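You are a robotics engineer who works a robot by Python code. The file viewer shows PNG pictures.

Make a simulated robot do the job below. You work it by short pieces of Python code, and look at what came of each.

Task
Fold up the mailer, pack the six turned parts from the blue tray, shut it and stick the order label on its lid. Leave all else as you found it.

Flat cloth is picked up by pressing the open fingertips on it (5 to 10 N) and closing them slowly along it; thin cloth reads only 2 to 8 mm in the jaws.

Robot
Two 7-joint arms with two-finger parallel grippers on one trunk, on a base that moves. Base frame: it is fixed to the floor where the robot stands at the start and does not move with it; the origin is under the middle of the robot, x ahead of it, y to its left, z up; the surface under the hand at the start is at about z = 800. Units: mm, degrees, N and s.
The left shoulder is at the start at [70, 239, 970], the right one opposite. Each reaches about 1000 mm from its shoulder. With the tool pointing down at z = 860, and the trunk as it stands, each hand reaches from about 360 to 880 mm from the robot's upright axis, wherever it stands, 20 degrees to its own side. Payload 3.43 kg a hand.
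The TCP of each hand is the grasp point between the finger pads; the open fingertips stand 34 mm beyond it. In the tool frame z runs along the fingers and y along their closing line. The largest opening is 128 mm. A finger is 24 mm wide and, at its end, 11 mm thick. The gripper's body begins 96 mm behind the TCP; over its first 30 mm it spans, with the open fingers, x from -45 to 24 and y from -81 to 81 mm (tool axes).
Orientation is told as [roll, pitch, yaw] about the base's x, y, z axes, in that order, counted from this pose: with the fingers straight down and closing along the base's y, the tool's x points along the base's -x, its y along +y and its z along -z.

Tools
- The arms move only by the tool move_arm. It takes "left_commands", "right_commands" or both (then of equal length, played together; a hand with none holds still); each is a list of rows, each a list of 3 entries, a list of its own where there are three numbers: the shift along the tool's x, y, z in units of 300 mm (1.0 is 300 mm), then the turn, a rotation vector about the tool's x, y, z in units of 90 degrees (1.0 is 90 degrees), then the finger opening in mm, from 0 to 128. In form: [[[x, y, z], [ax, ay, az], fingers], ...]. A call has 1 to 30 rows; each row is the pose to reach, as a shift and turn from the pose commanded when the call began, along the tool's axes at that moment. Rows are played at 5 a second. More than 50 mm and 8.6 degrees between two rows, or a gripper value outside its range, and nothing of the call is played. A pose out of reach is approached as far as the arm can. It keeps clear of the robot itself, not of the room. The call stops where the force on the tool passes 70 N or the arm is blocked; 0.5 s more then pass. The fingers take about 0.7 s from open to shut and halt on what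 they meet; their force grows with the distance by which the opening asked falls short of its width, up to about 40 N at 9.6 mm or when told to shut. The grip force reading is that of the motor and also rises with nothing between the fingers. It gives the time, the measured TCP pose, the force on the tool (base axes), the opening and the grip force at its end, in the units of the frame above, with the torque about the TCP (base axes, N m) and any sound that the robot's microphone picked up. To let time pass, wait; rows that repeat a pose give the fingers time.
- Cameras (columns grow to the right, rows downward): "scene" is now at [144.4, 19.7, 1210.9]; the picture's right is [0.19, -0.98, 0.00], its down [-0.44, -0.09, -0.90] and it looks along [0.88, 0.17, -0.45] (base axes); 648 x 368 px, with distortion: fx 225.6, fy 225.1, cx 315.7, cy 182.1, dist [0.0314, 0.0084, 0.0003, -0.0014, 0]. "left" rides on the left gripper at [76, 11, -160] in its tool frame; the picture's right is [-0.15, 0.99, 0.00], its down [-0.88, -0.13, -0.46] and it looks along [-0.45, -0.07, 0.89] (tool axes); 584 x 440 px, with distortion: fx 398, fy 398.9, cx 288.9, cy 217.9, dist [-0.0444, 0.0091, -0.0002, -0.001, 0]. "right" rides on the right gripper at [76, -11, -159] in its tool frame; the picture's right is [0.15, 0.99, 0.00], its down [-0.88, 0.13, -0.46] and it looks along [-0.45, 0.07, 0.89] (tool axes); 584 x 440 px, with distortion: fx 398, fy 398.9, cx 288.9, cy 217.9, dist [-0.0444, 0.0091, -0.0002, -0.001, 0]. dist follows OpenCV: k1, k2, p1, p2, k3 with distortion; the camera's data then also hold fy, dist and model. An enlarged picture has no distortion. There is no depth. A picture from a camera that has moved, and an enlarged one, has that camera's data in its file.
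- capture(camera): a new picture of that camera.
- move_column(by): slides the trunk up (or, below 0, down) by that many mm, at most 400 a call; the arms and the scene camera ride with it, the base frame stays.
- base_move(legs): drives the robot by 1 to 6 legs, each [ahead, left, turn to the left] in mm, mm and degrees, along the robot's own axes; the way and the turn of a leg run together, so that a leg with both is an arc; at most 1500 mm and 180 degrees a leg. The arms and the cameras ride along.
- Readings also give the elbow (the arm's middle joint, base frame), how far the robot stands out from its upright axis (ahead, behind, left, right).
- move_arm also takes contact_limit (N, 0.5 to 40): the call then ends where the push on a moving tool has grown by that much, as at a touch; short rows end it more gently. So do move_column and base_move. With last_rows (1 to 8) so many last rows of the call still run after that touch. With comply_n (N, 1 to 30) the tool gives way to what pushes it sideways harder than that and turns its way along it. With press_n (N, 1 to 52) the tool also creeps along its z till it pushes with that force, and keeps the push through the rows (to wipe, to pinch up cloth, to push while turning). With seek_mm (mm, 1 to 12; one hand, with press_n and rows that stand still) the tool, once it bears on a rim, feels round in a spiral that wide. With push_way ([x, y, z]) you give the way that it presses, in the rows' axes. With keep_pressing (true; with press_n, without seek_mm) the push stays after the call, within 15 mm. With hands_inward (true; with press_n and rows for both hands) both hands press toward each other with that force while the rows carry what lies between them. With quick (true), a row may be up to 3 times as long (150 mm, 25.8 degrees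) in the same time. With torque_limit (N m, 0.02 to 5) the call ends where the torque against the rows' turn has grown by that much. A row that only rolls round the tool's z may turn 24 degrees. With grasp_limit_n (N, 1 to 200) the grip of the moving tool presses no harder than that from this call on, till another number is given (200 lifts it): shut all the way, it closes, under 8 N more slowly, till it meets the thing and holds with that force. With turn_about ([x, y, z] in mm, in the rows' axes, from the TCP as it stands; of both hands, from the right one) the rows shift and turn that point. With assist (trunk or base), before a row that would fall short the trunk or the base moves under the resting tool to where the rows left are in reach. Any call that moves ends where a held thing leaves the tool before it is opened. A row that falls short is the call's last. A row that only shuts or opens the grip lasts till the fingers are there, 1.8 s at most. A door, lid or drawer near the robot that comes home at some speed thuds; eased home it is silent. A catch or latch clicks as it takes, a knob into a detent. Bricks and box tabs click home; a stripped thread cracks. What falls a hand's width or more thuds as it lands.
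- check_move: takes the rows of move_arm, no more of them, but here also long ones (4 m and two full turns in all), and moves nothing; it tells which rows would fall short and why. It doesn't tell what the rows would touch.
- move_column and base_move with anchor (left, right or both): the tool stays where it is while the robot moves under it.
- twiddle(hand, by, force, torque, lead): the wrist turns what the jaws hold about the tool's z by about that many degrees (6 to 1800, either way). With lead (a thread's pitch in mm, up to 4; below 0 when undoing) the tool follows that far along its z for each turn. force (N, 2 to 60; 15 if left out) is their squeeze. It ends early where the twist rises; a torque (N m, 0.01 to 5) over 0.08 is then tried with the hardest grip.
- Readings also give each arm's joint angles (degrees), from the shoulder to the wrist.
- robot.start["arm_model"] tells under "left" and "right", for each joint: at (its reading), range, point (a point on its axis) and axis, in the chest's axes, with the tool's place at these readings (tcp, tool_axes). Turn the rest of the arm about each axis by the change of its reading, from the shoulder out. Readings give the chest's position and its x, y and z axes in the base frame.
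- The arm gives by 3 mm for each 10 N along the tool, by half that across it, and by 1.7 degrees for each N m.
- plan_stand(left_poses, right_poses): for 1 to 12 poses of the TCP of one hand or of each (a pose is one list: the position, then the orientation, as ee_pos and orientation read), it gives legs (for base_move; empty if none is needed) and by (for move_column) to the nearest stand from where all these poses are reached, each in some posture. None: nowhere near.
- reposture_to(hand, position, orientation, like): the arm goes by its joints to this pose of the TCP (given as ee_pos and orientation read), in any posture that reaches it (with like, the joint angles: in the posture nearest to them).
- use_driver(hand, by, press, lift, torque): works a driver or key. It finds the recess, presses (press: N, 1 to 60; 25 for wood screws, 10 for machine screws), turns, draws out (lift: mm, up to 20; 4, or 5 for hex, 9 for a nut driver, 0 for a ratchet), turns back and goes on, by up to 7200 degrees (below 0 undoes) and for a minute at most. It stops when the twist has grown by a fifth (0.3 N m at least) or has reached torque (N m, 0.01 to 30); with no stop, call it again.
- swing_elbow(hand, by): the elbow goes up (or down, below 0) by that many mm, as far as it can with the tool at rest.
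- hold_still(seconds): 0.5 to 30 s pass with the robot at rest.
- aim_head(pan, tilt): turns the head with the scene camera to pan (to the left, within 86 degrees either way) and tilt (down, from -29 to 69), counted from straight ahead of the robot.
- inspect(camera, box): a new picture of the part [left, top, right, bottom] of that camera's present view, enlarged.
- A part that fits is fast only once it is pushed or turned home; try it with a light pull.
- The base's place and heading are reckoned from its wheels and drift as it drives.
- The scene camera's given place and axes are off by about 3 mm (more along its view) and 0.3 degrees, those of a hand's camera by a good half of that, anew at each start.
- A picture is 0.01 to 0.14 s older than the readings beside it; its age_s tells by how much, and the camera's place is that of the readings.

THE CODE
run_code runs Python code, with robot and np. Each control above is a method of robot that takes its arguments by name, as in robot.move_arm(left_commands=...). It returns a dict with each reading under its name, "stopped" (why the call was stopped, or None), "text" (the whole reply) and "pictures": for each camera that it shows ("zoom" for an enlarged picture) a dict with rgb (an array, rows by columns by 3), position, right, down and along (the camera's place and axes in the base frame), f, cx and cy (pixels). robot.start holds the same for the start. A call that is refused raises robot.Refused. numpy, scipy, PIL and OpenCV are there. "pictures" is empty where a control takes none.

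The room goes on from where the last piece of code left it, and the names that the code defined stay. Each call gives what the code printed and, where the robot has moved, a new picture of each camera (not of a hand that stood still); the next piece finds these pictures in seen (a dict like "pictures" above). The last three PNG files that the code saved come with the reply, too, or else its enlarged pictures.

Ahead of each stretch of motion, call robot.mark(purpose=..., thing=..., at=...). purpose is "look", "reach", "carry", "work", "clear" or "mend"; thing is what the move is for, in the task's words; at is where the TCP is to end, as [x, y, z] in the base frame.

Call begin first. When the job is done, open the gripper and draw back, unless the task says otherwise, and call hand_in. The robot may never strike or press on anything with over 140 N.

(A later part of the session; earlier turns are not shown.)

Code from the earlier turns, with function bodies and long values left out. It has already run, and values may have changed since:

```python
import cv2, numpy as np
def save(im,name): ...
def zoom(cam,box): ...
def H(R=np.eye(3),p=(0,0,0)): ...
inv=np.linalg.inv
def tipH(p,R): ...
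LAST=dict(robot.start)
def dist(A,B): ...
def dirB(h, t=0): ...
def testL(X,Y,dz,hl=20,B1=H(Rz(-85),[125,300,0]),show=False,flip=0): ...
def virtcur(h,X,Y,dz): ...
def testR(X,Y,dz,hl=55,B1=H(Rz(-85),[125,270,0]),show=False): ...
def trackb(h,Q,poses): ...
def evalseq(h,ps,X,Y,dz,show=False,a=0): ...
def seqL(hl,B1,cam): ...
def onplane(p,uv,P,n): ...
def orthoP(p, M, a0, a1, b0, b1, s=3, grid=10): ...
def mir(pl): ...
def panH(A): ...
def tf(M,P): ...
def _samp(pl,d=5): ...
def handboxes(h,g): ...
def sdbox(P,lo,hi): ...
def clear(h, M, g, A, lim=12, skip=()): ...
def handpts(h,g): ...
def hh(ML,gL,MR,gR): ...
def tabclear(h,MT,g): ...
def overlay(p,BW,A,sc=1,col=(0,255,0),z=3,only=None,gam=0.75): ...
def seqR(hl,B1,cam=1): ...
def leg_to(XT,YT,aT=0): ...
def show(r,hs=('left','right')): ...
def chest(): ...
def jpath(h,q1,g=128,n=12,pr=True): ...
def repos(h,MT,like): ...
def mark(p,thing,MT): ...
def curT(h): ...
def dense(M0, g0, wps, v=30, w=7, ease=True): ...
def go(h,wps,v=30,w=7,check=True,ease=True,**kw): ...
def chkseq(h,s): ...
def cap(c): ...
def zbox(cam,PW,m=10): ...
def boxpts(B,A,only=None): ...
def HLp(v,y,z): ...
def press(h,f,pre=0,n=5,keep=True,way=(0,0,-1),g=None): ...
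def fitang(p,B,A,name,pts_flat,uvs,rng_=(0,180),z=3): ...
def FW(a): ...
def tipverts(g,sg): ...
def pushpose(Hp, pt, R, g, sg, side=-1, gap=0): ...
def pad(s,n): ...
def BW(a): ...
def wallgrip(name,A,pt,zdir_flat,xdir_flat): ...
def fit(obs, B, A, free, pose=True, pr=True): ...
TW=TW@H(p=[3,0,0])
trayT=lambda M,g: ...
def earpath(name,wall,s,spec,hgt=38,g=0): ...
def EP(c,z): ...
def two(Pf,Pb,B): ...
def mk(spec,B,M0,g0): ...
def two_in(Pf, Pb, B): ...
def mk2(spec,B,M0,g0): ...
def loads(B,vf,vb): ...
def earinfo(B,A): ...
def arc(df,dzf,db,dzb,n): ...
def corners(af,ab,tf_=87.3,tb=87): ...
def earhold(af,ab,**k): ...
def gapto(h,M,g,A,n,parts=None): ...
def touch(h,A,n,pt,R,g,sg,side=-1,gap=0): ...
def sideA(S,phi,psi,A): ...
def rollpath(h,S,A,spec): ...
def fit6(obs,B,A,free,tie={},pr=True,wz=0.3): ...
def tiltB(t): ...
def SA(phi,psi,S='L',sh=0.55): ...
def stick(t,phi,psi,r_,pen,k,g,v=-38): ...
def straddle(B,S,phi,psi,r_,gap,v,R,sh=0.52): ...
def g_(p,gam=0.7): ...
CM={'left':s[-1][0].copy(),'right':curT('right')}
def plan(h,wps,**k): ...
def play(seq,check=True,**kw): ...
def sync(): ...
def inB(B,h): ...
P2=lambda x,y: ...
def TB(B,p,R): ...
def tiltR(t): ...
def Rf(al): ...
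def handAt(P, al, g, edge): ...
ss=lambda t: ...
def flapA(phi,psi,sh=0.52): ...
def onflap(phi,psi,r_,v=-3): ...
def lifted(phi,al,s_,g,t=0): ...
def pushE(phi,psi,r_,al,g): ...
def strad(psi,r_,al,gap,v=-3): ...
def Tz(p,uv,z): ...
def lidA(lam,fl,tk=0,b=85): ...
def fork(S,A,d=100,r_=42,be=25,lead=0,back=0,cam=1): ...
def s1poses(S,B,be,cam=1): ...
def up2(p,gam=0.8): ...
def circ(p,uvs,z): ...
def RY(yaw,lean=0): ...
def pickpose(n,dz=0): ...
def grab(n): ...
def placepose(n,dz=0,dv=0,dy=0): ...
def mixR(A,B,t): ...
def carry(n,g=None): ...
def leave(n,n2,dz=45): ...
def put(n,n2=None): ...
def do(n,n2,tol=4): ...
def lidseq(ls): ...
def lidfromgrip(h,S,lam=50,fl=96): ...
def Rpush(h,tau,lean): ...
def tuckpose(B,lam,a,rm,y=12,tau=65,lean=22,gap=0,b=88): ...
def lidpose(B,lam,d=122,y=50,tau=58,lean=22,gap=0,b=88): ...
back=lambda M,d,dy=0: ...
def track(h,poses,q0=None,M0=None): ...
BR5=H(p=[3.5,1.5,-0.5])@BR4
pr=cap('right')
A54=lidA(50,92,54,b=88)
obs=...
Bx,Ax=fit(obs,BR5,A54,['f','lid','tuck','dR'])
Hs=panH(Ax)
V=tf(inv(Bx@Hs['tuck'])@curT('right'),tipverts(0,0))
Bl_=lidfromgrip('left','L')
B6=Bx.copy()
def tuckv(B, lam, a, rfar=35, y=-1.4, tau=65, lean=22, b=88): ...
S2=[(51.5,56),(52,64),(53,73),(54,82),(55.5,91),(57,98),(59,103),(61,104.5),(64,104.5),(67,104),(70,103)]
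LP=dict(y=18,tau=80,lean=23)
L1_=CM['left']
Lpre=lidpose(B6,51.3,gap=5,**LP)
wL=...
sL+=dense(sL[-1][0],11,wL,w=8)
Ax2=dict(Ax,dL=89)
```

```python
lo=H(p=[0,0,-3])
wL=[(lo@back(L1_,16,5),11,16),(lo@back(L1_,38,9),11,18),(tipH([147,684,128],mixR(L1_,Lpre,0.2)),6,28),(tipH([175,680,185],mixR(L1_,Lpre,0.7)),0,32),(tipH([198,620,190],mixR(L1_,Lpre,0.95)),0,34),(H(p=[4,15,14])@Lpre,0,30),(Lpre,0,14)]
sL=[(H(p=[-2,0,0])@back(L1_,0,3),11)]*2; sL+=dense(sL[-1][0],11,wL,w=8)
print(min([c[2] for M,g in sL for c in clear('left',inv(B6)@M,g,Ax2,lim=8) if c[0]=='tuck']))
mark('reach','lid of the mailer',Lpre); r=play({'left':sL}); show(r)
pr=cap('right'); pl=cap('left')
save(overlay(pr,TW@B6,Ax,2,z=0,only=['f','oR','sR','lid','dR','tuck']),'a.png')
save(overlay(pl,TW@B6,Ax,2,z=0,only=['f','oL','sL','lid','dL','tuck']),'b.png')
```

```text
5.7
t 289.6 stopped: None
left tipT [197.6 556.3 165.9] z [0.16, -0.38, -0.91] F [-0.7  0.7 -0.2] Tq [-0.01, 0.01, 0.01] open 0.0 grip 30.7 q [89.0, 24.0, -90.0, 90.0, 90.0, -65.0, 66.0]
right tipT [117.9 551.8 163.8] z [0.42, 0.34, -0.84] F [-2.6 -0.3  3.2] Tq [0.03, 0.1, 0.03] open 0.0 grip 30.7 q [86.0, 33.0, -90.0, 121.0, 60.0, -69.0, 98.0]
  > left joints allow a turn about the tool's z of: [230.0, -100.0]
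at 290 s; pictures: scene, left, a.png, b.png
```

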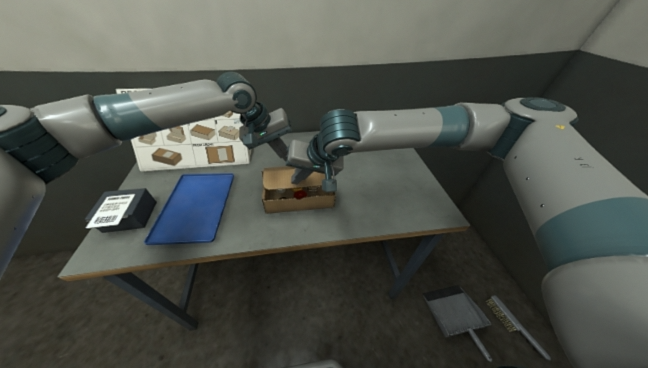

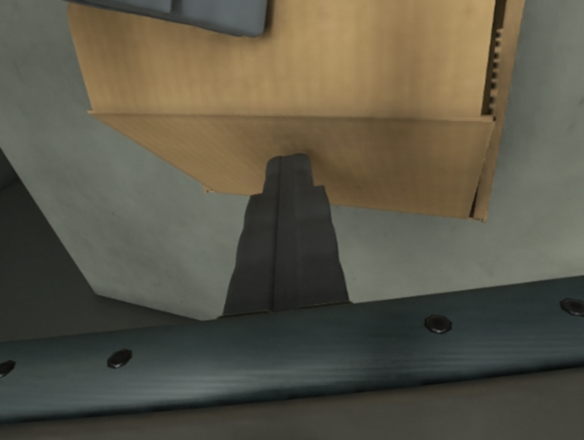

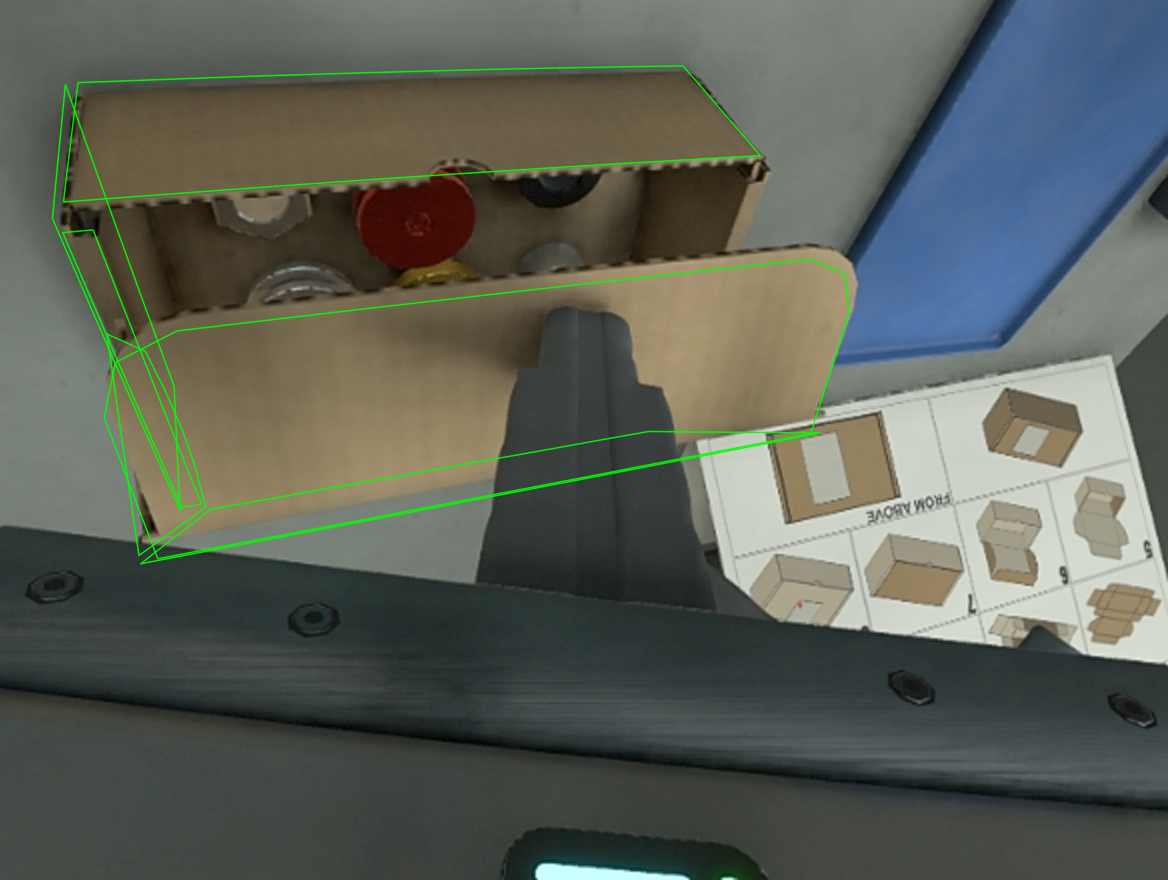

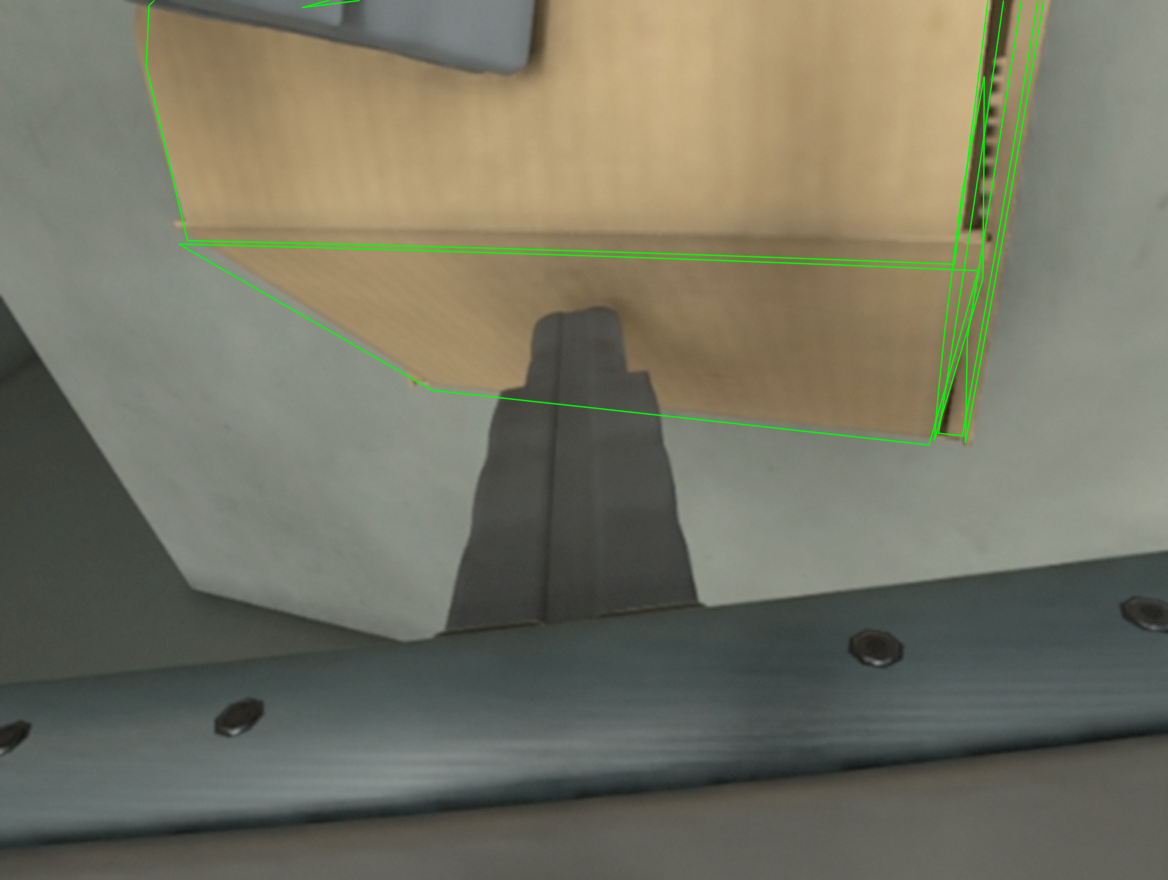

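```python
oR_=[(pr,'tuck',(298,-102,0),P2(155,540)),(pr,'tuck',(298,102,0),P2(815,415)),(pr,'tuck',(365,-82,0),P2(178,316)),(pr,'tuck',(365,82,0),P2(810,246)),(pr,'tuck',(345,-102,0),P2(106,388)),(pr,'tuck',(345,102,0),P2(857,290)),
 (pr,'f',(-148,-114.5,1.5),P2(63,220)),(pr,'f',(-148,114.5,1.5),P2(766,164)),(pr,'f',(-148,0,1.5),P2(463,178)),(pr,'oR',(-77.5,-117,0),P2(73,100)),(pr,'sR',(-73.5,-198,0),P2(102,238))]
oL_=[(pl,'lid',(298,106.5,0),P2(990,241)),(pl,'lid',(298,-106.5,0),P2(174,224)),(pl,'b',(149,-114.5,0),P2(410,384)),(pl,'oL',(77.5,190,0),P2(972,443)),(pl,'lid',(149,106.5,0),P2(935,436))]
B7,A7=fit(oR_+oL_,B6,Ax,['f','b','lid','tuck']); Hs=panH(A7)
print('lam',A7['lid']+A7['b']-90,'tuck hinge',tf(B7@Hs['lid'],[298,0,1.5]).round(1),'front wall top',tf(B7@Hs['f'],[-148,0,3]).round(1))
print('R verts r,y,n',(tf(inv(B7@Hs['tuck'])@curT('right'),tipverts(0,0))-[298,0,0]).round(1).tolist())
print('L verts d,y,n',(tf(inv(B7@Hs['lid'])@curT('left'),tipverts(0,0))-[149,0,0]).round(1).tolist())
for h in CM: print(h,(CM[h][:3,3]-curT(h)[:3,3]).round(1))
```

```text
B [207.3 541. ] -0.8 {'f': 86.2, 'b': 93.3, 'lid': 49.0, 'tuck': 51.8} res [ 1.   1.   0.6  1.5 -1.2 -4.2  2.9 -3.6 -1.9  4.3 -1.1  2.3  4.2 -3.7 -3.2 -0.9 -1.9  2.1 -0.6 -2.8 -0.8  0.6 -0.8 -0.7  2.8  1.1  5.1 -0.5 -1.6  2.8 -0.2  0.2]
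lam 52.23910926907325 tuck hinge [[161.8 541.7 165.1]] front wall top [[127.5 542.2  72.9]]
R verts r,y,n [[32.7, -1.9, -5.8], [31.0, 17.5, -13.6], [55.2, 1.5, -2.2], [53.5, 20.9, -9.9]]
L verts d,y,n [[116.1, 6.2, -32.4], [111.1, 25.6, -26.0], [131.8, 4.8, -15.7], [126.8, 24.1, -9.3]]
left [ 1.9  1.6 -1.5]
right [ 2.1 -1.7  0.4]
at 290 s; pictures: none, as the robot has not moved
```

```python
bb=93.3
def lidv(B,lam,gap=0,d=127,y=24,b=bb):
    R=Rpush('left',80,23); Hp=B@panH(lidA(lam,90,0,b=b))['lid']; V=tipverts(0,0)[3]@R.T
    return H(R,tf(Hp,[149+d,y,-gap])[0]-V)
S2=[(52.3,52),(52.6,55),(53,62),(54,71),(55,80),(56,89),(57.3,97),(58.6,104),(60,108),(60.5,109)]
gaps=[4,1,0,-0.5,-1,-1,-1,-1,-1,-1]
sR=[(tuckv(B7,l,a,rfar=33,y=-2,b=bb),0) for l,a in S2]; sL=[(lidv(B7,l,g),0) for (l,a),g in zip(S2,gaps)]
print(np.round(dist(sR[0][0],CM['right']),1),[hh(a[0],0,b[0],0) for a,b in zip(sL,sR)])
mark('work','tuck flap of the lid',sR[-1][0]); r=play({'left':sL,'right':sR}); show(r)
pr=cap('right'); pl=cap('left'); A8=dict(A7,lid=60.5+90-bb,tuck=109)
save(overlay(pr,TW@B7,A8,2,z=0,only=['f','oR','sR','lid','dR','tuck']),'a.png')
zs=zoom('scene',[250,150,350,220]); save(up2(zs),'b.png')
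```

```text
[3.1 0. ] [41, 38, 37, 36, 33, 30, 26, 23, 21, 20]
t 291.9 stopped: None
left tipT [180.3 556.5 144.9] z [0.17, -0.38, -0.91] F [-0.2 -0.6  0.7] Tq [0.03, 0.01, 0.03] open 0.0 grip 30.8 q [88.0, 25.0, -92.0, 94.0, 86.0, -63.0, 71.0]
right tipT [127.9 553.1 116. ] z [0.42, 0.34, -0.84] F [-3.3 -0.2  1.5] Tq [-0.03, 0.03, 0.03] open 0.0 grip 30.3 q [81.0, 32.0, -92.0, 118.0, 54.0, -66.0, 97.0]
  > left joints allow a turn about the tool's z of: [240.0, -100.0]
  > right joints allow a turn about the tool's z of: [130.0, -320.0]
at 292 s; pictures: scene, right, left, a.png, b.png
```

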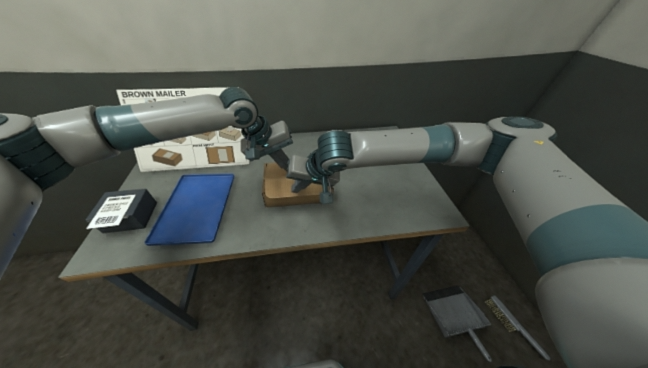

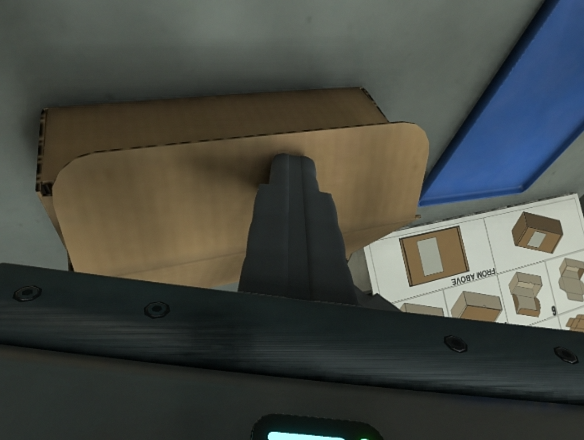

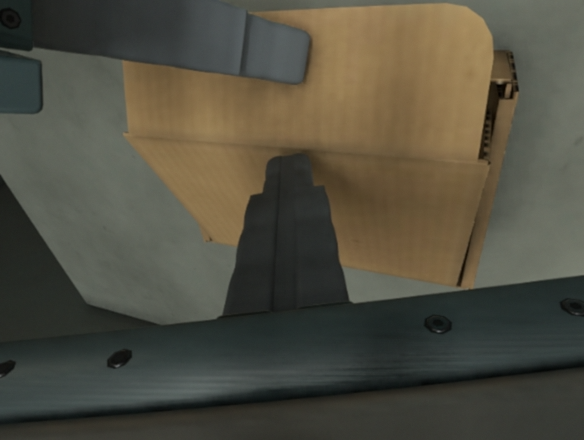

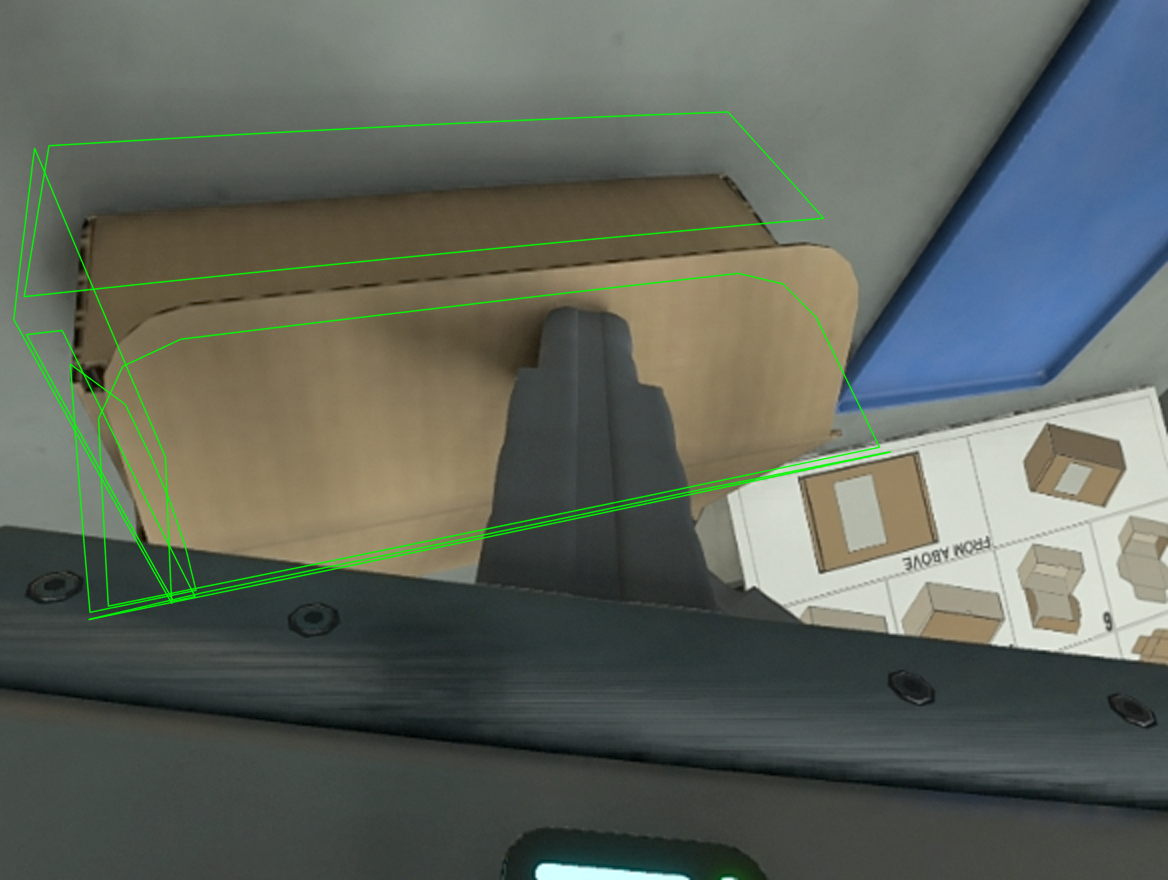

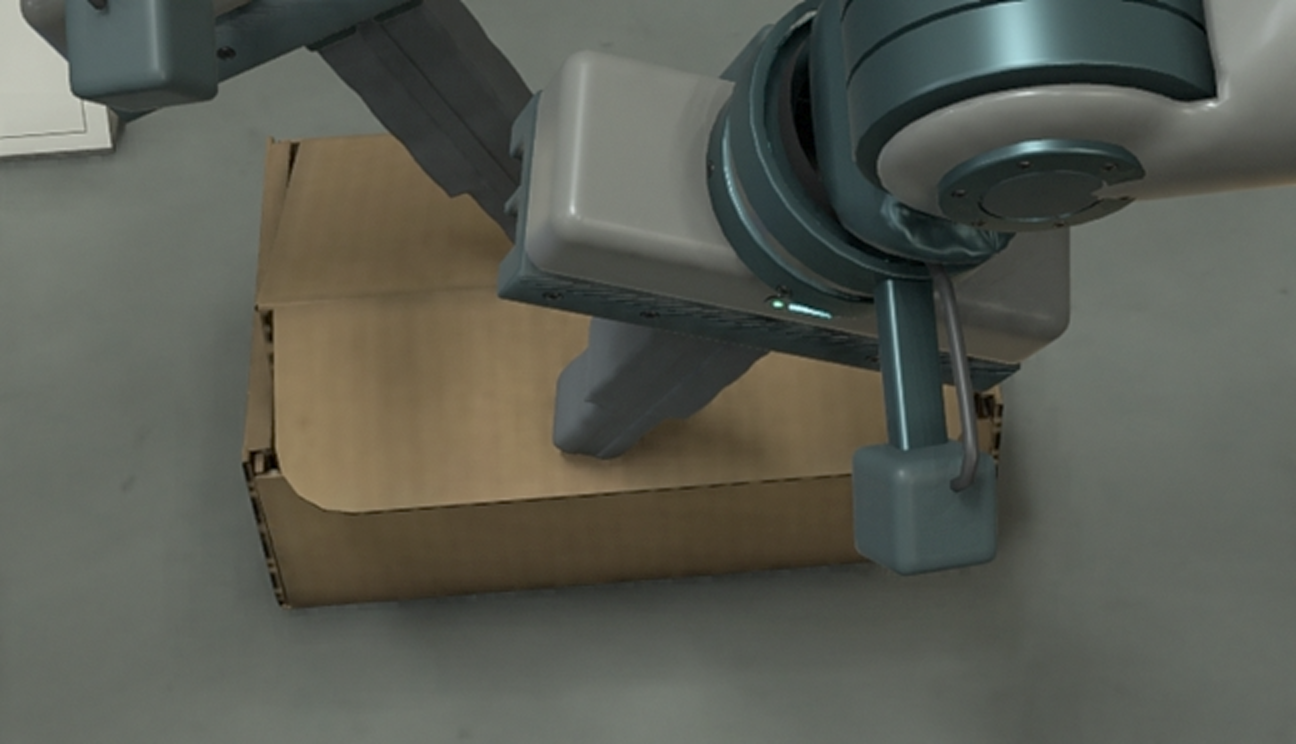

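```python
oR_=[(pr,'tuck',(298,-102,0),P2(155,555)),(pr,'lid',(298,106.5,0),P2(841,433)),(pr,'tuck',(365,-82,0),P2(183,307)),(pr,'tuck',(365,82,0),P2(812,243)),(pr,'tuck',(345,-102,0),P2(105,385)),(pr,'tuck',(345,102,0),P2(858,292)),
 (pr,'oR',(-77.5,-117,0),P2(84,219)),(pr,'oL',(-77.5,117,0),P2(730,176)),(pr,'oR',(-77.5,-190,0),P2(72,382))]
oL_=[(pl,'lid',(298,106.5,0),np.array([490.,163])),(pl,'lid',(298,-106.5,0),np.array([122.,133])),(pl,'b',(149,-114.5,0),np.array([207.,240])),(pl,'oL',(77.5,190,0),np.array([472.,289])),(pl,'lid',(149,106.5,0),np.array([458.,285])),
 (pl,'oL',(-77.5,190,0),np.array([519.,92])),(pl,'f',(-148,114.5,1.5),np.array([509.,82])),(pl,'tuck',(365,82,0),np.array([447.,3])),(pl,'tuck',(345,102,0),np.array([493.,47]))]
B9,A9=fit(oR_+oL_,H(p=[22,0,0])@B7,dict(A7,lid=63,tuck=58),['f','b','lid','tuck']); Hs=panH(A9)
print('lam',A9['lid']+A9['b']-90,'hinge',tf(B9@Hs['lid'],[149,0,1.5]).round(1),'tuck hinge',tf(B9@Hs['lid'],[298,0,1.5]).round(1),'tip',tf(B9@Hs['tuck'],[365,0,1.5]).round(1),'front wall top',tf(B9@Hs['f'],[-148,0,3]).round(1))
print('R verts r,y,n',(tf(inv(B9@Hs['tuck'])@curT('right'),tipverts(0,0))-[298,0,0]).round(1).tolist())
print('L verts d,y,n',(tf(inv(B9@Hs['lid'])@curT('left'),tipverts(0,0))-[149,0,0]).round(1).tolist())
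save(overlay(pl,TW@B9,A9,2,z=0,only=['f','oL','sL','lid','dL','tuck','b']),'b.png'); save(overlay(pr,TW@B9,A9,2,z=0,only=['f','oR','sR','lid','dR','tuck']),'a.png')
```

```text
B [234.2 543.5] -1.4 {'f': 85.9, 'b': 91.9, 'lid': 67.5, 'tuck': 45.4} res [-4.   4.8 -1.1  1.3 -5.6 -4.5 -2.  -2.8 -4.9  4.7 -2.2  3.2 -3.8 -0.7 -3.1 -0.7 -2.9  1.9  2.1 -0.7  4.3  0.8  2.7  1.7  0.9  3.1 -1.3  2.3  1.3  0.1  4.4  0.9  8.4 -2.5  5.6  2.2]
lam 69.41236454514939 hinge [[308.3 541.7  74. ]] tuck hinge [[168.8 545.1 126.4]] tip [[108.  546.6  98.2]] front wall top [[154.1 545.5  72.9]]
R verts r,y,n [[31.7, -4.3, -2.3], [28.8, 15.1, -9.7], [54.5, -1.2, -2.9], [51.6, 18.2, -10.3]]
L verts d,y,n [[136.3, 3.1, -29.4], [133.9, 22.4, -21.5], [156.2, 0.9, -18.0], [153.8, 20.2, -10.2]]
at 292 s; pictures: b.png, a.png
```

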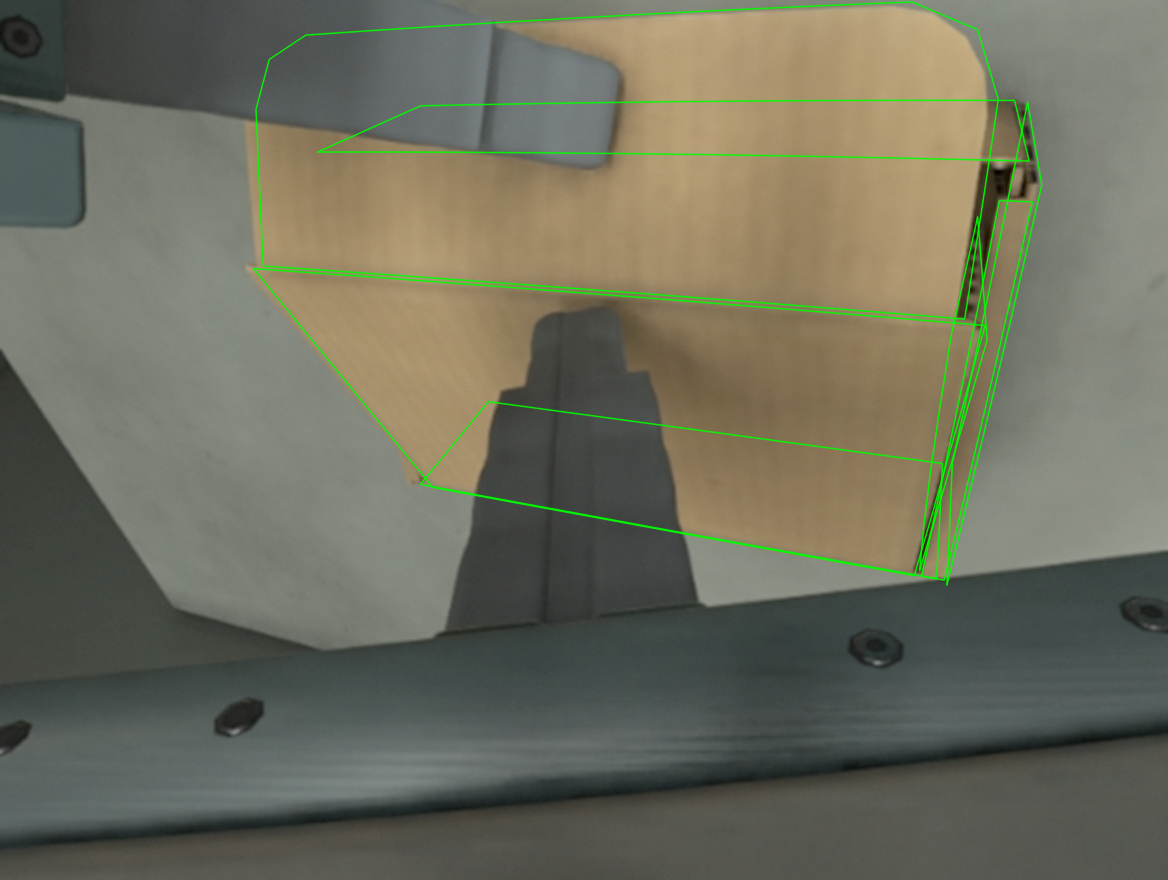

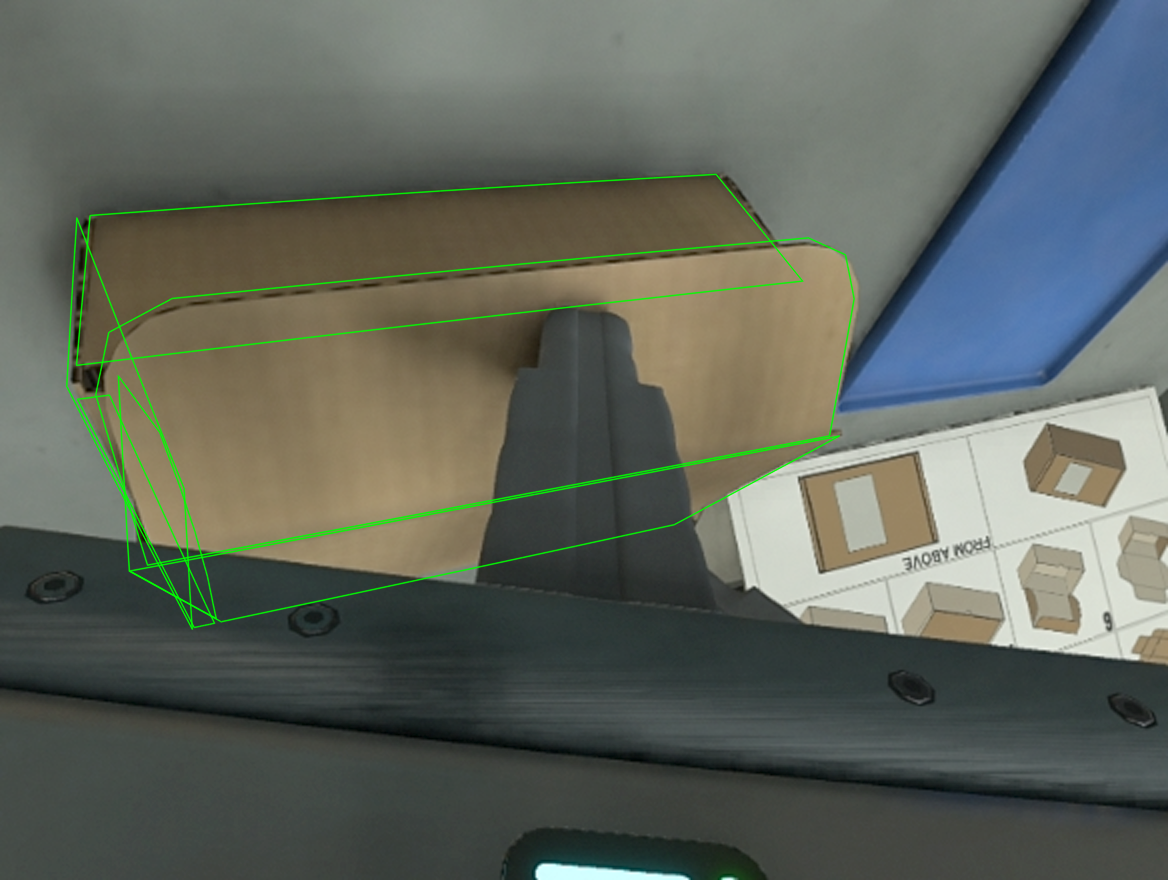

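```python
RLb=Rpush('left',82,20)
for v in np.arange(110,80,-0.5):
    M=B9@tipH([v,-12,42],RLb); c=clear('left',inv(B9)@M,0,A9,lim=0.3)
    if c: break
print(v,c,tf(M,[0,0,34]).round()); Mb=M
wL=[(H(p=[14,0,8])@CM['left'],0,16),(tipH([290,545,118],RLb),0,36),(H(p=[16,0,50])@Mb,0,32),(H(p=[11,0,8])@Mb,0,24),(H(p=[5,0,0])@Mb,0,10),(H(p=[-1,0,0])@Mb,0,5)]
sL=plan('left',wL)
for i,(M,g) in enumerate(sL): print(i,tf(M,[0,0,34])[0].round(),hh(M,g,curT('right'),0),clear('left',inv(B9)@M,g,A9,lim=8))
print(chkseq('left',sL))
```

```text
93.0 [('b', 'tip+', -0.1), ('lid', 'tip+', -0.1)] [[327. 529.  42.]]
0 [188. 557. 147.] 30 []
1 [210. 555. 146.] 51 []
2 [243. 551. 134.] 45 []
3 [275. 547. 123.] 50 []
4 [305. 541. 111.] 70 []
5 [331. 533.  98.] 93 []
6 [341. 529.  79.] 102 []
7 [339. 529.  55.] 99 []
8 [333. 529.  44.] 95 [('b', 'fin+', 6.6), ('lid', 'fin+', 6.6)]
9 [328. 529.  42.] 91 [('b', 'fin+', 1.2), ('lid', 'fin+', 1.2)]
10 [326. 529.  42.] 89 [('b', 'tip+', -1.0), ('lid', 'tip+', -1.0)]
every row is in reach
at 292 s; pictures: scene
```

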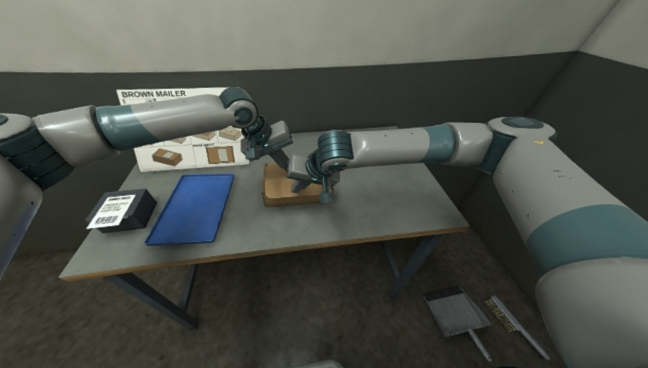

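```python
mark('mend','back wall of the mailer, as a stop',sL[-1][0]); r=play({'left':sL}); show(r)
bb=91.9; print(np.round(dist(tuckv(B9,69.4,45.4,rfar=32,y=-4.3,b=bb),curT('right')),1),(CM['right'][:3,3]-curT('right')[:3,3]).round(1))
if not r['stopped']:
    sR=[(tuckv(B9,l,a,rfar=32.5,y=-4.3,b=bb),0) for l,a in [(69.4,50),(69.4,56),(69,62),(68,68),(66.5,73)]]
    mark('work','tuck flap of the lid',sR[-1][0]); r=play({'right':sR}); show(r)
    pr=cap('right'); A10=dict(A9,lid=66.5+90-bb,tuck=73); save(overlay(pr,TW@B9,A10,2,z=0,only=['f','oR','sR','lid','dR','tuck']),'a.png')
```

```text
t 294.6 stopped: None
left tipT [328.5 528.2  45.7] z [0.13, -0.34, -0.93] F [ 6.4 -0.1  2.8] Tq [-0.01, 0.05, 0.0] open 0.0 grip 31.1 q [79.0, 3.0, -87.0, 39.0, 93.0, -65.0, 33.0]
right tipT [129.7 552.7 113.9] z [0.42, 0.34, -0.84] F [-2.2  0.2  1.9] Tq [0.05, 0.1, 0.01] open 0.0 grip 30.3 q [81.0, 32.0, -92.0, 118.0, 54.0, -66.0, 97.0]
  > left joints allow a turn about the tool's z of: [200.0, -140.0]
[2.1 0.3] [ 0.9 -1.   0.9]
t 296.0 stopped: None
left tipT [328.  528.2  45.6] z [0.14, -0.34, -0.93] F [6.5 0.2 2.8] Tq [-0.01, -0.01, -0.02] open 0.0 grip 31.1 q [79.0, 2.0, -87.0, 39.0, 93.0, -65.0, 33.0]
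right tipT [132.9 554.4 108.9] z [0.42, 0.34, -0.84] F [-9.2 -0.6  2.4] Tq [0.0, 0.16, -0.07] open 0.0 grip 30.6 q [80.0, 32.0, -92.0, 116.0, 54.0, -66.0, 96.0]
  > right joints allow a turn about the tool's z of: [140.0, -320.0]
at 296 s; pictures: scene, right, left, a.png
```

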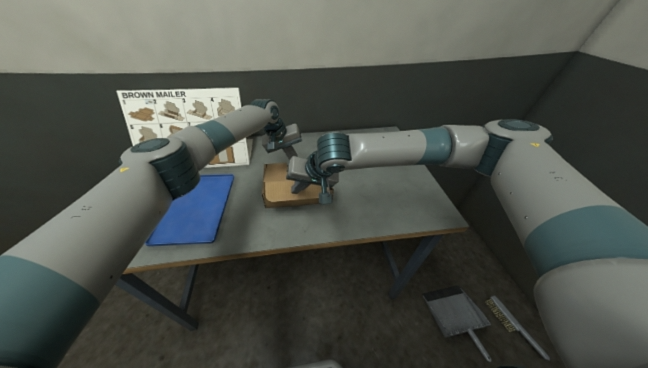

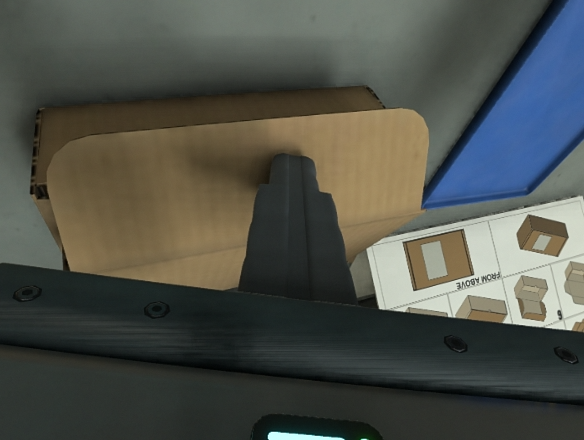

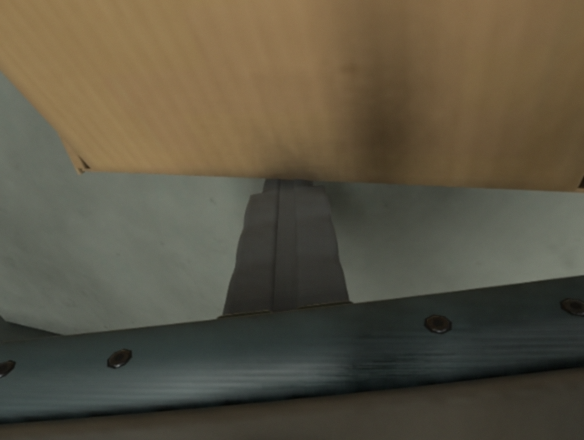

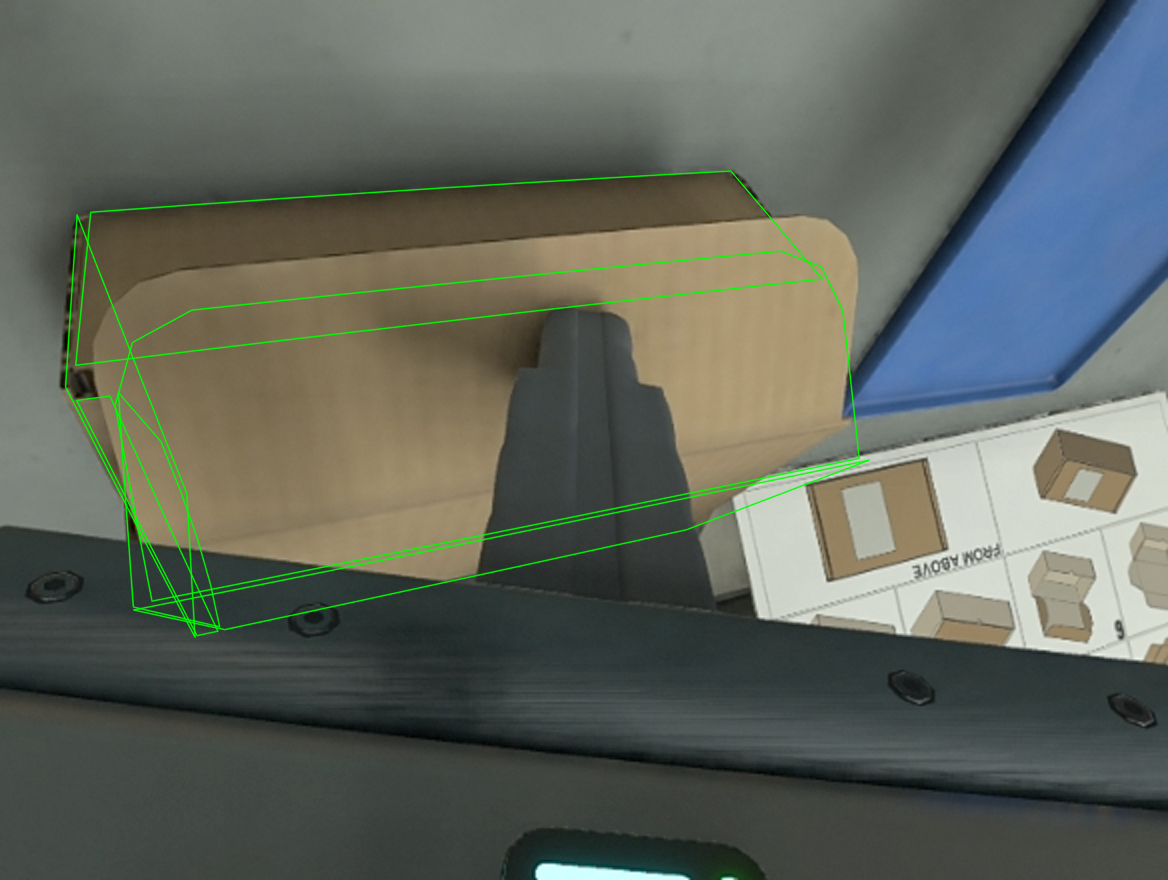

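```python
C0=curT('right'); print((CM['right'][:3,3]-C0[:3,3]).round(1))
Re=lambda tau,lean=12: Rpush('right',tau,lean)
t0=tf(C0,[0,0,34])[0]
wR=[(H(p=[-3,0,8])@C0,0,9),(H(p=[2,0,40])@C0,0,18),(tipH(t0+[5,-3,82],Re(75,20)),0,24),(tipH([105,545,200],Re(88,14)),0,26),(tipH([88,543,192],Re(94)),0,20)]
sR=plan('right',wR); print(len(sR),[hh(curT('left'),0,M,0) for M,g in sR])
mark('mend','tuck flap of the lid',sR[-1][0]); r=play({'right':sR}); show(r)
pr=cap('right'); pl=cap('left'); zs=zoom('scene',[245,140,355,220]); save(up2(zs),'b.png'); save(up2(pr),'a.png')
```

```text
[ 4.7 -1.5  1. ]
9 [81, 86, 81, 69, 59, 63, 79, 95, 94]
t 298.4 stopped: None
left tipT [325.7 528.5  42.9] z [0.13, -0.34, -0.93] F [ 2.4  1.3 -0.1] Tq [-0.04, -0.01, -0.02] open 0.0 grip 31.1 q [80.0, 3.0, -90.0, 40.0, 96.0, -64.0, 33.0]
right tipT [ 86.8 545.  190.5] z [-0.07, 0.21, -0.98] F [ 0.5 -0.2  0. ] Tq [0.02, 0.02, 0.02] open 0.0 grip 30.3 q [92.0, 26.0, -87.0, 100.0, 99.0, -82.0, 74.0]
  > right joints allow a turn about the tool's z of: [100.0, -240.0]
at 298 s; pictures: scene, right, b.png, a.png
```

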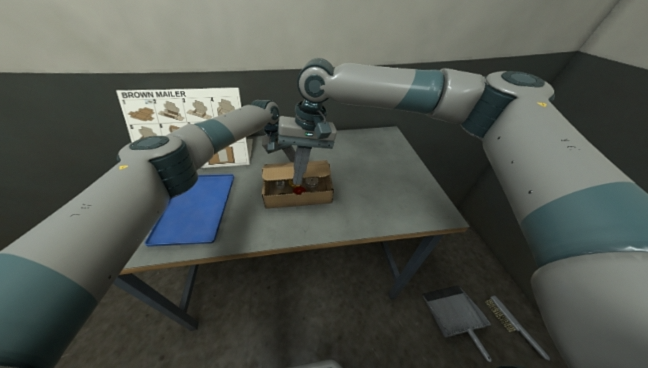

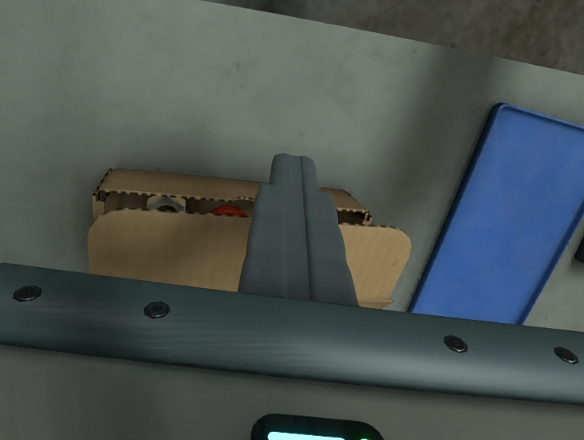

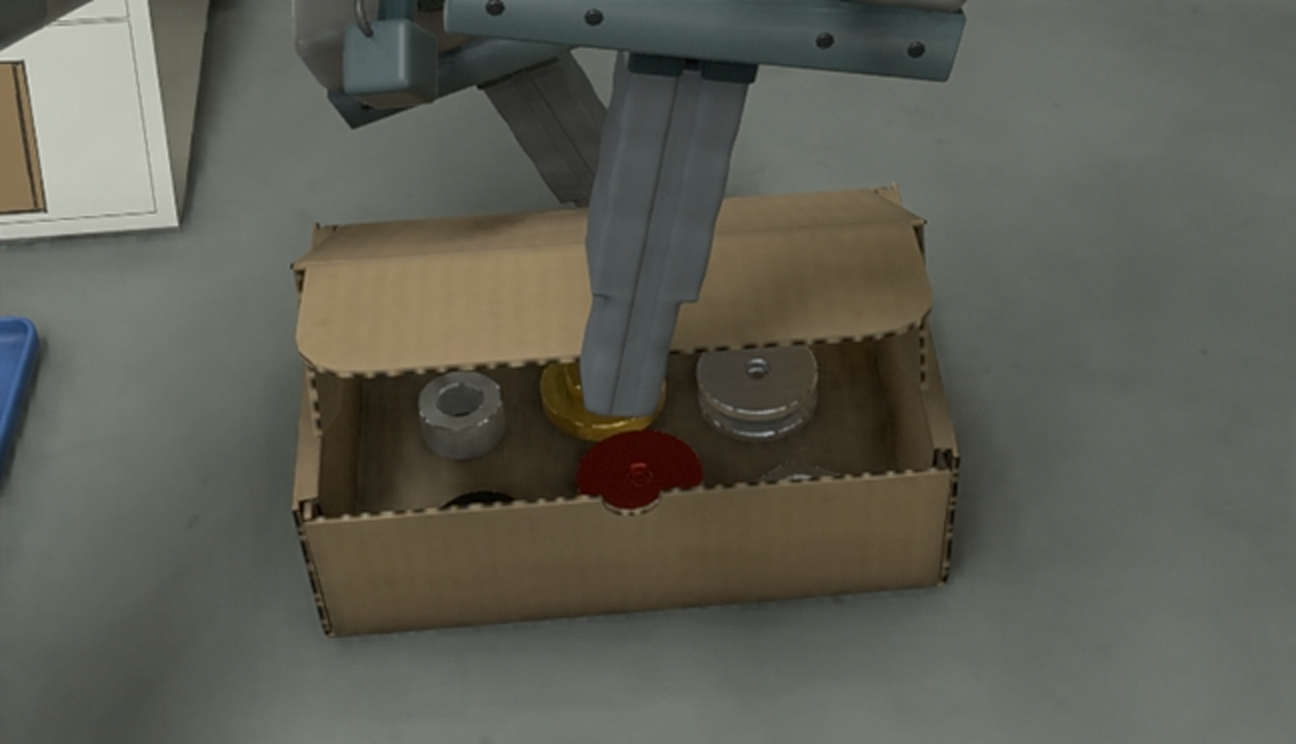

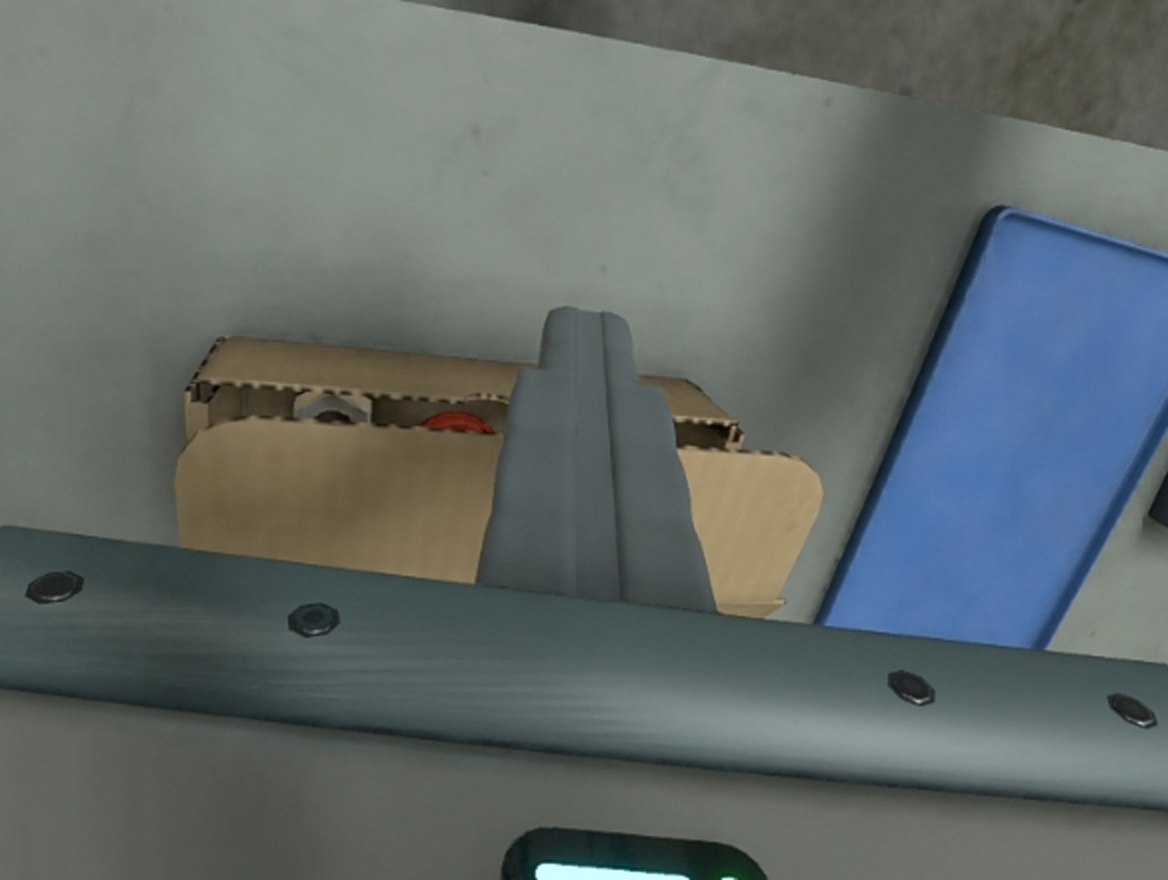

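```python
oS=[(zs,'lid',(298,106.5,0),P2(292,265)),(zs,'lid',(298,-106.5,0),P2(926,219)),(zs,'tuck',(365,82,1.5),P2(352,375)),(zs,'tuck',(365,-82,1.5),P2(882,336)),(zs,'f',(-148,114.5,1.5),P2(303,521)),(zs,'f',(-148,-114.5,1.5),P2(950,468)),
 (zs,'f',(-76.5,114.5,-0.5),P2(335,635)),(zs,'f',(-76.5,-114.5,-0.5),P2(939,583)),(zs,'b',(149,114.5,0),P2(316,224)),(zs,'b',(149,-114.5,0),P2(896,183))]
Bs_,As_=fit(oS,H(p=[6,3,0])@B9,dict(A9,lid=55,tuck=28),['f','b','lid','tuck']); print('lam',As_['lid']+As_['b']-90)
oR_=[(pr,'lid',(298,106.5,0),P2(787,602)),(pr,'tuck',(365,-82,0),P2(243,419)),(pr,'tuck',(365,82,0),P2(778,456)),(pr,'tuck',(345,-102,0),P2(175,478)),(pr,'tuck',(345,102,0),P2(823,496)),
 (pr,'oR',(-77.5,-117,0),P2(218,338)),(pr,'oR',(-77.5,-190,0),P2(186,388)),(pr,'f',(-148,-114.5,1.5),P2(197,381)),(pr,'f',(-148,114.5,1.5),P2(739,426)),(pr,'f',(-76.5,114.5,0),P2(690,379))]
B11,A11=fit(oR_,B9,As_,['lid','tuck']); 
for B,A in ((Bs_,As_),(B11,A11),(B11,As_)):
    Hs=panH(A); print('lam',round(A['lid']+A['b']-90,1),'hinge',tf(B@Hs['lid'],[149,0,1.5]).round(1),'ridge',tf(B@Hs['lid'],[298,0,1.5]).round(1),'tip',tf(B@Hs['tuck'],[365,0,1.5]).round(1),'front wall top',tf(B@Hs['f'],[-148,0,3]).round(1))
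print(clear('left',inv(B11)@curT('left'),0,A11,lim=8))
save(overlay(pr,TW@B11,A11,2,z=0,only=['f','oR','sR','lid','dR','tuck']),'a.png')
```

```text
B [237.9 542.3] -1.4 {'f': 84.7, 'b': 91.6, 'lid': 53.1, 'tuck': 25.0} res [ 2.2 -0.1 -3.8  0.5  2.9 -0.1 -3.2 -0.4  3.4  0.  -2.5  0.6  3.   0.2 -2.7  0.8  6.6  1.7 -6.   2.6]
lam 54.669234892061354
B [229.  542.3] -0.7 {'lid': 52.7, 'tuck': 28.3} res [ 0.3  1.8  1.9 -1.1  5.  -2.6 -1.7 -1.9 -1.1  3.4  0.2  0.3 -1.1  4.3 -0.7  0.6 -0.8 -2.4 -3.4 -0.8]
lam 54.7 hinge [[312.3 540.5  74. ]] ridge [[190.8 543.5 160.1]] tip [[124.9 545.1 172.1]] front wall top [[156.3 544.3  72.8]]
lam 54.3 hinge [[303.5 541.4  74. ]] ridge [[182.5 542.8 160.9]] tip [[116.1 543.6 169.5]] front wall top [[147.5 543.2  72.8]]
lam 54.7 hinge [[303.5 541.4  74. ]] ridge [[182.  542.8 160.1]] tip [[116.1 543.6 172.1]] front wall top [[147.5 543.2  72.8]]
[('b', 'fin+', 3.7), ('lid', 'fin+', 3.7)]
at 298 s; pictures: a.png
```

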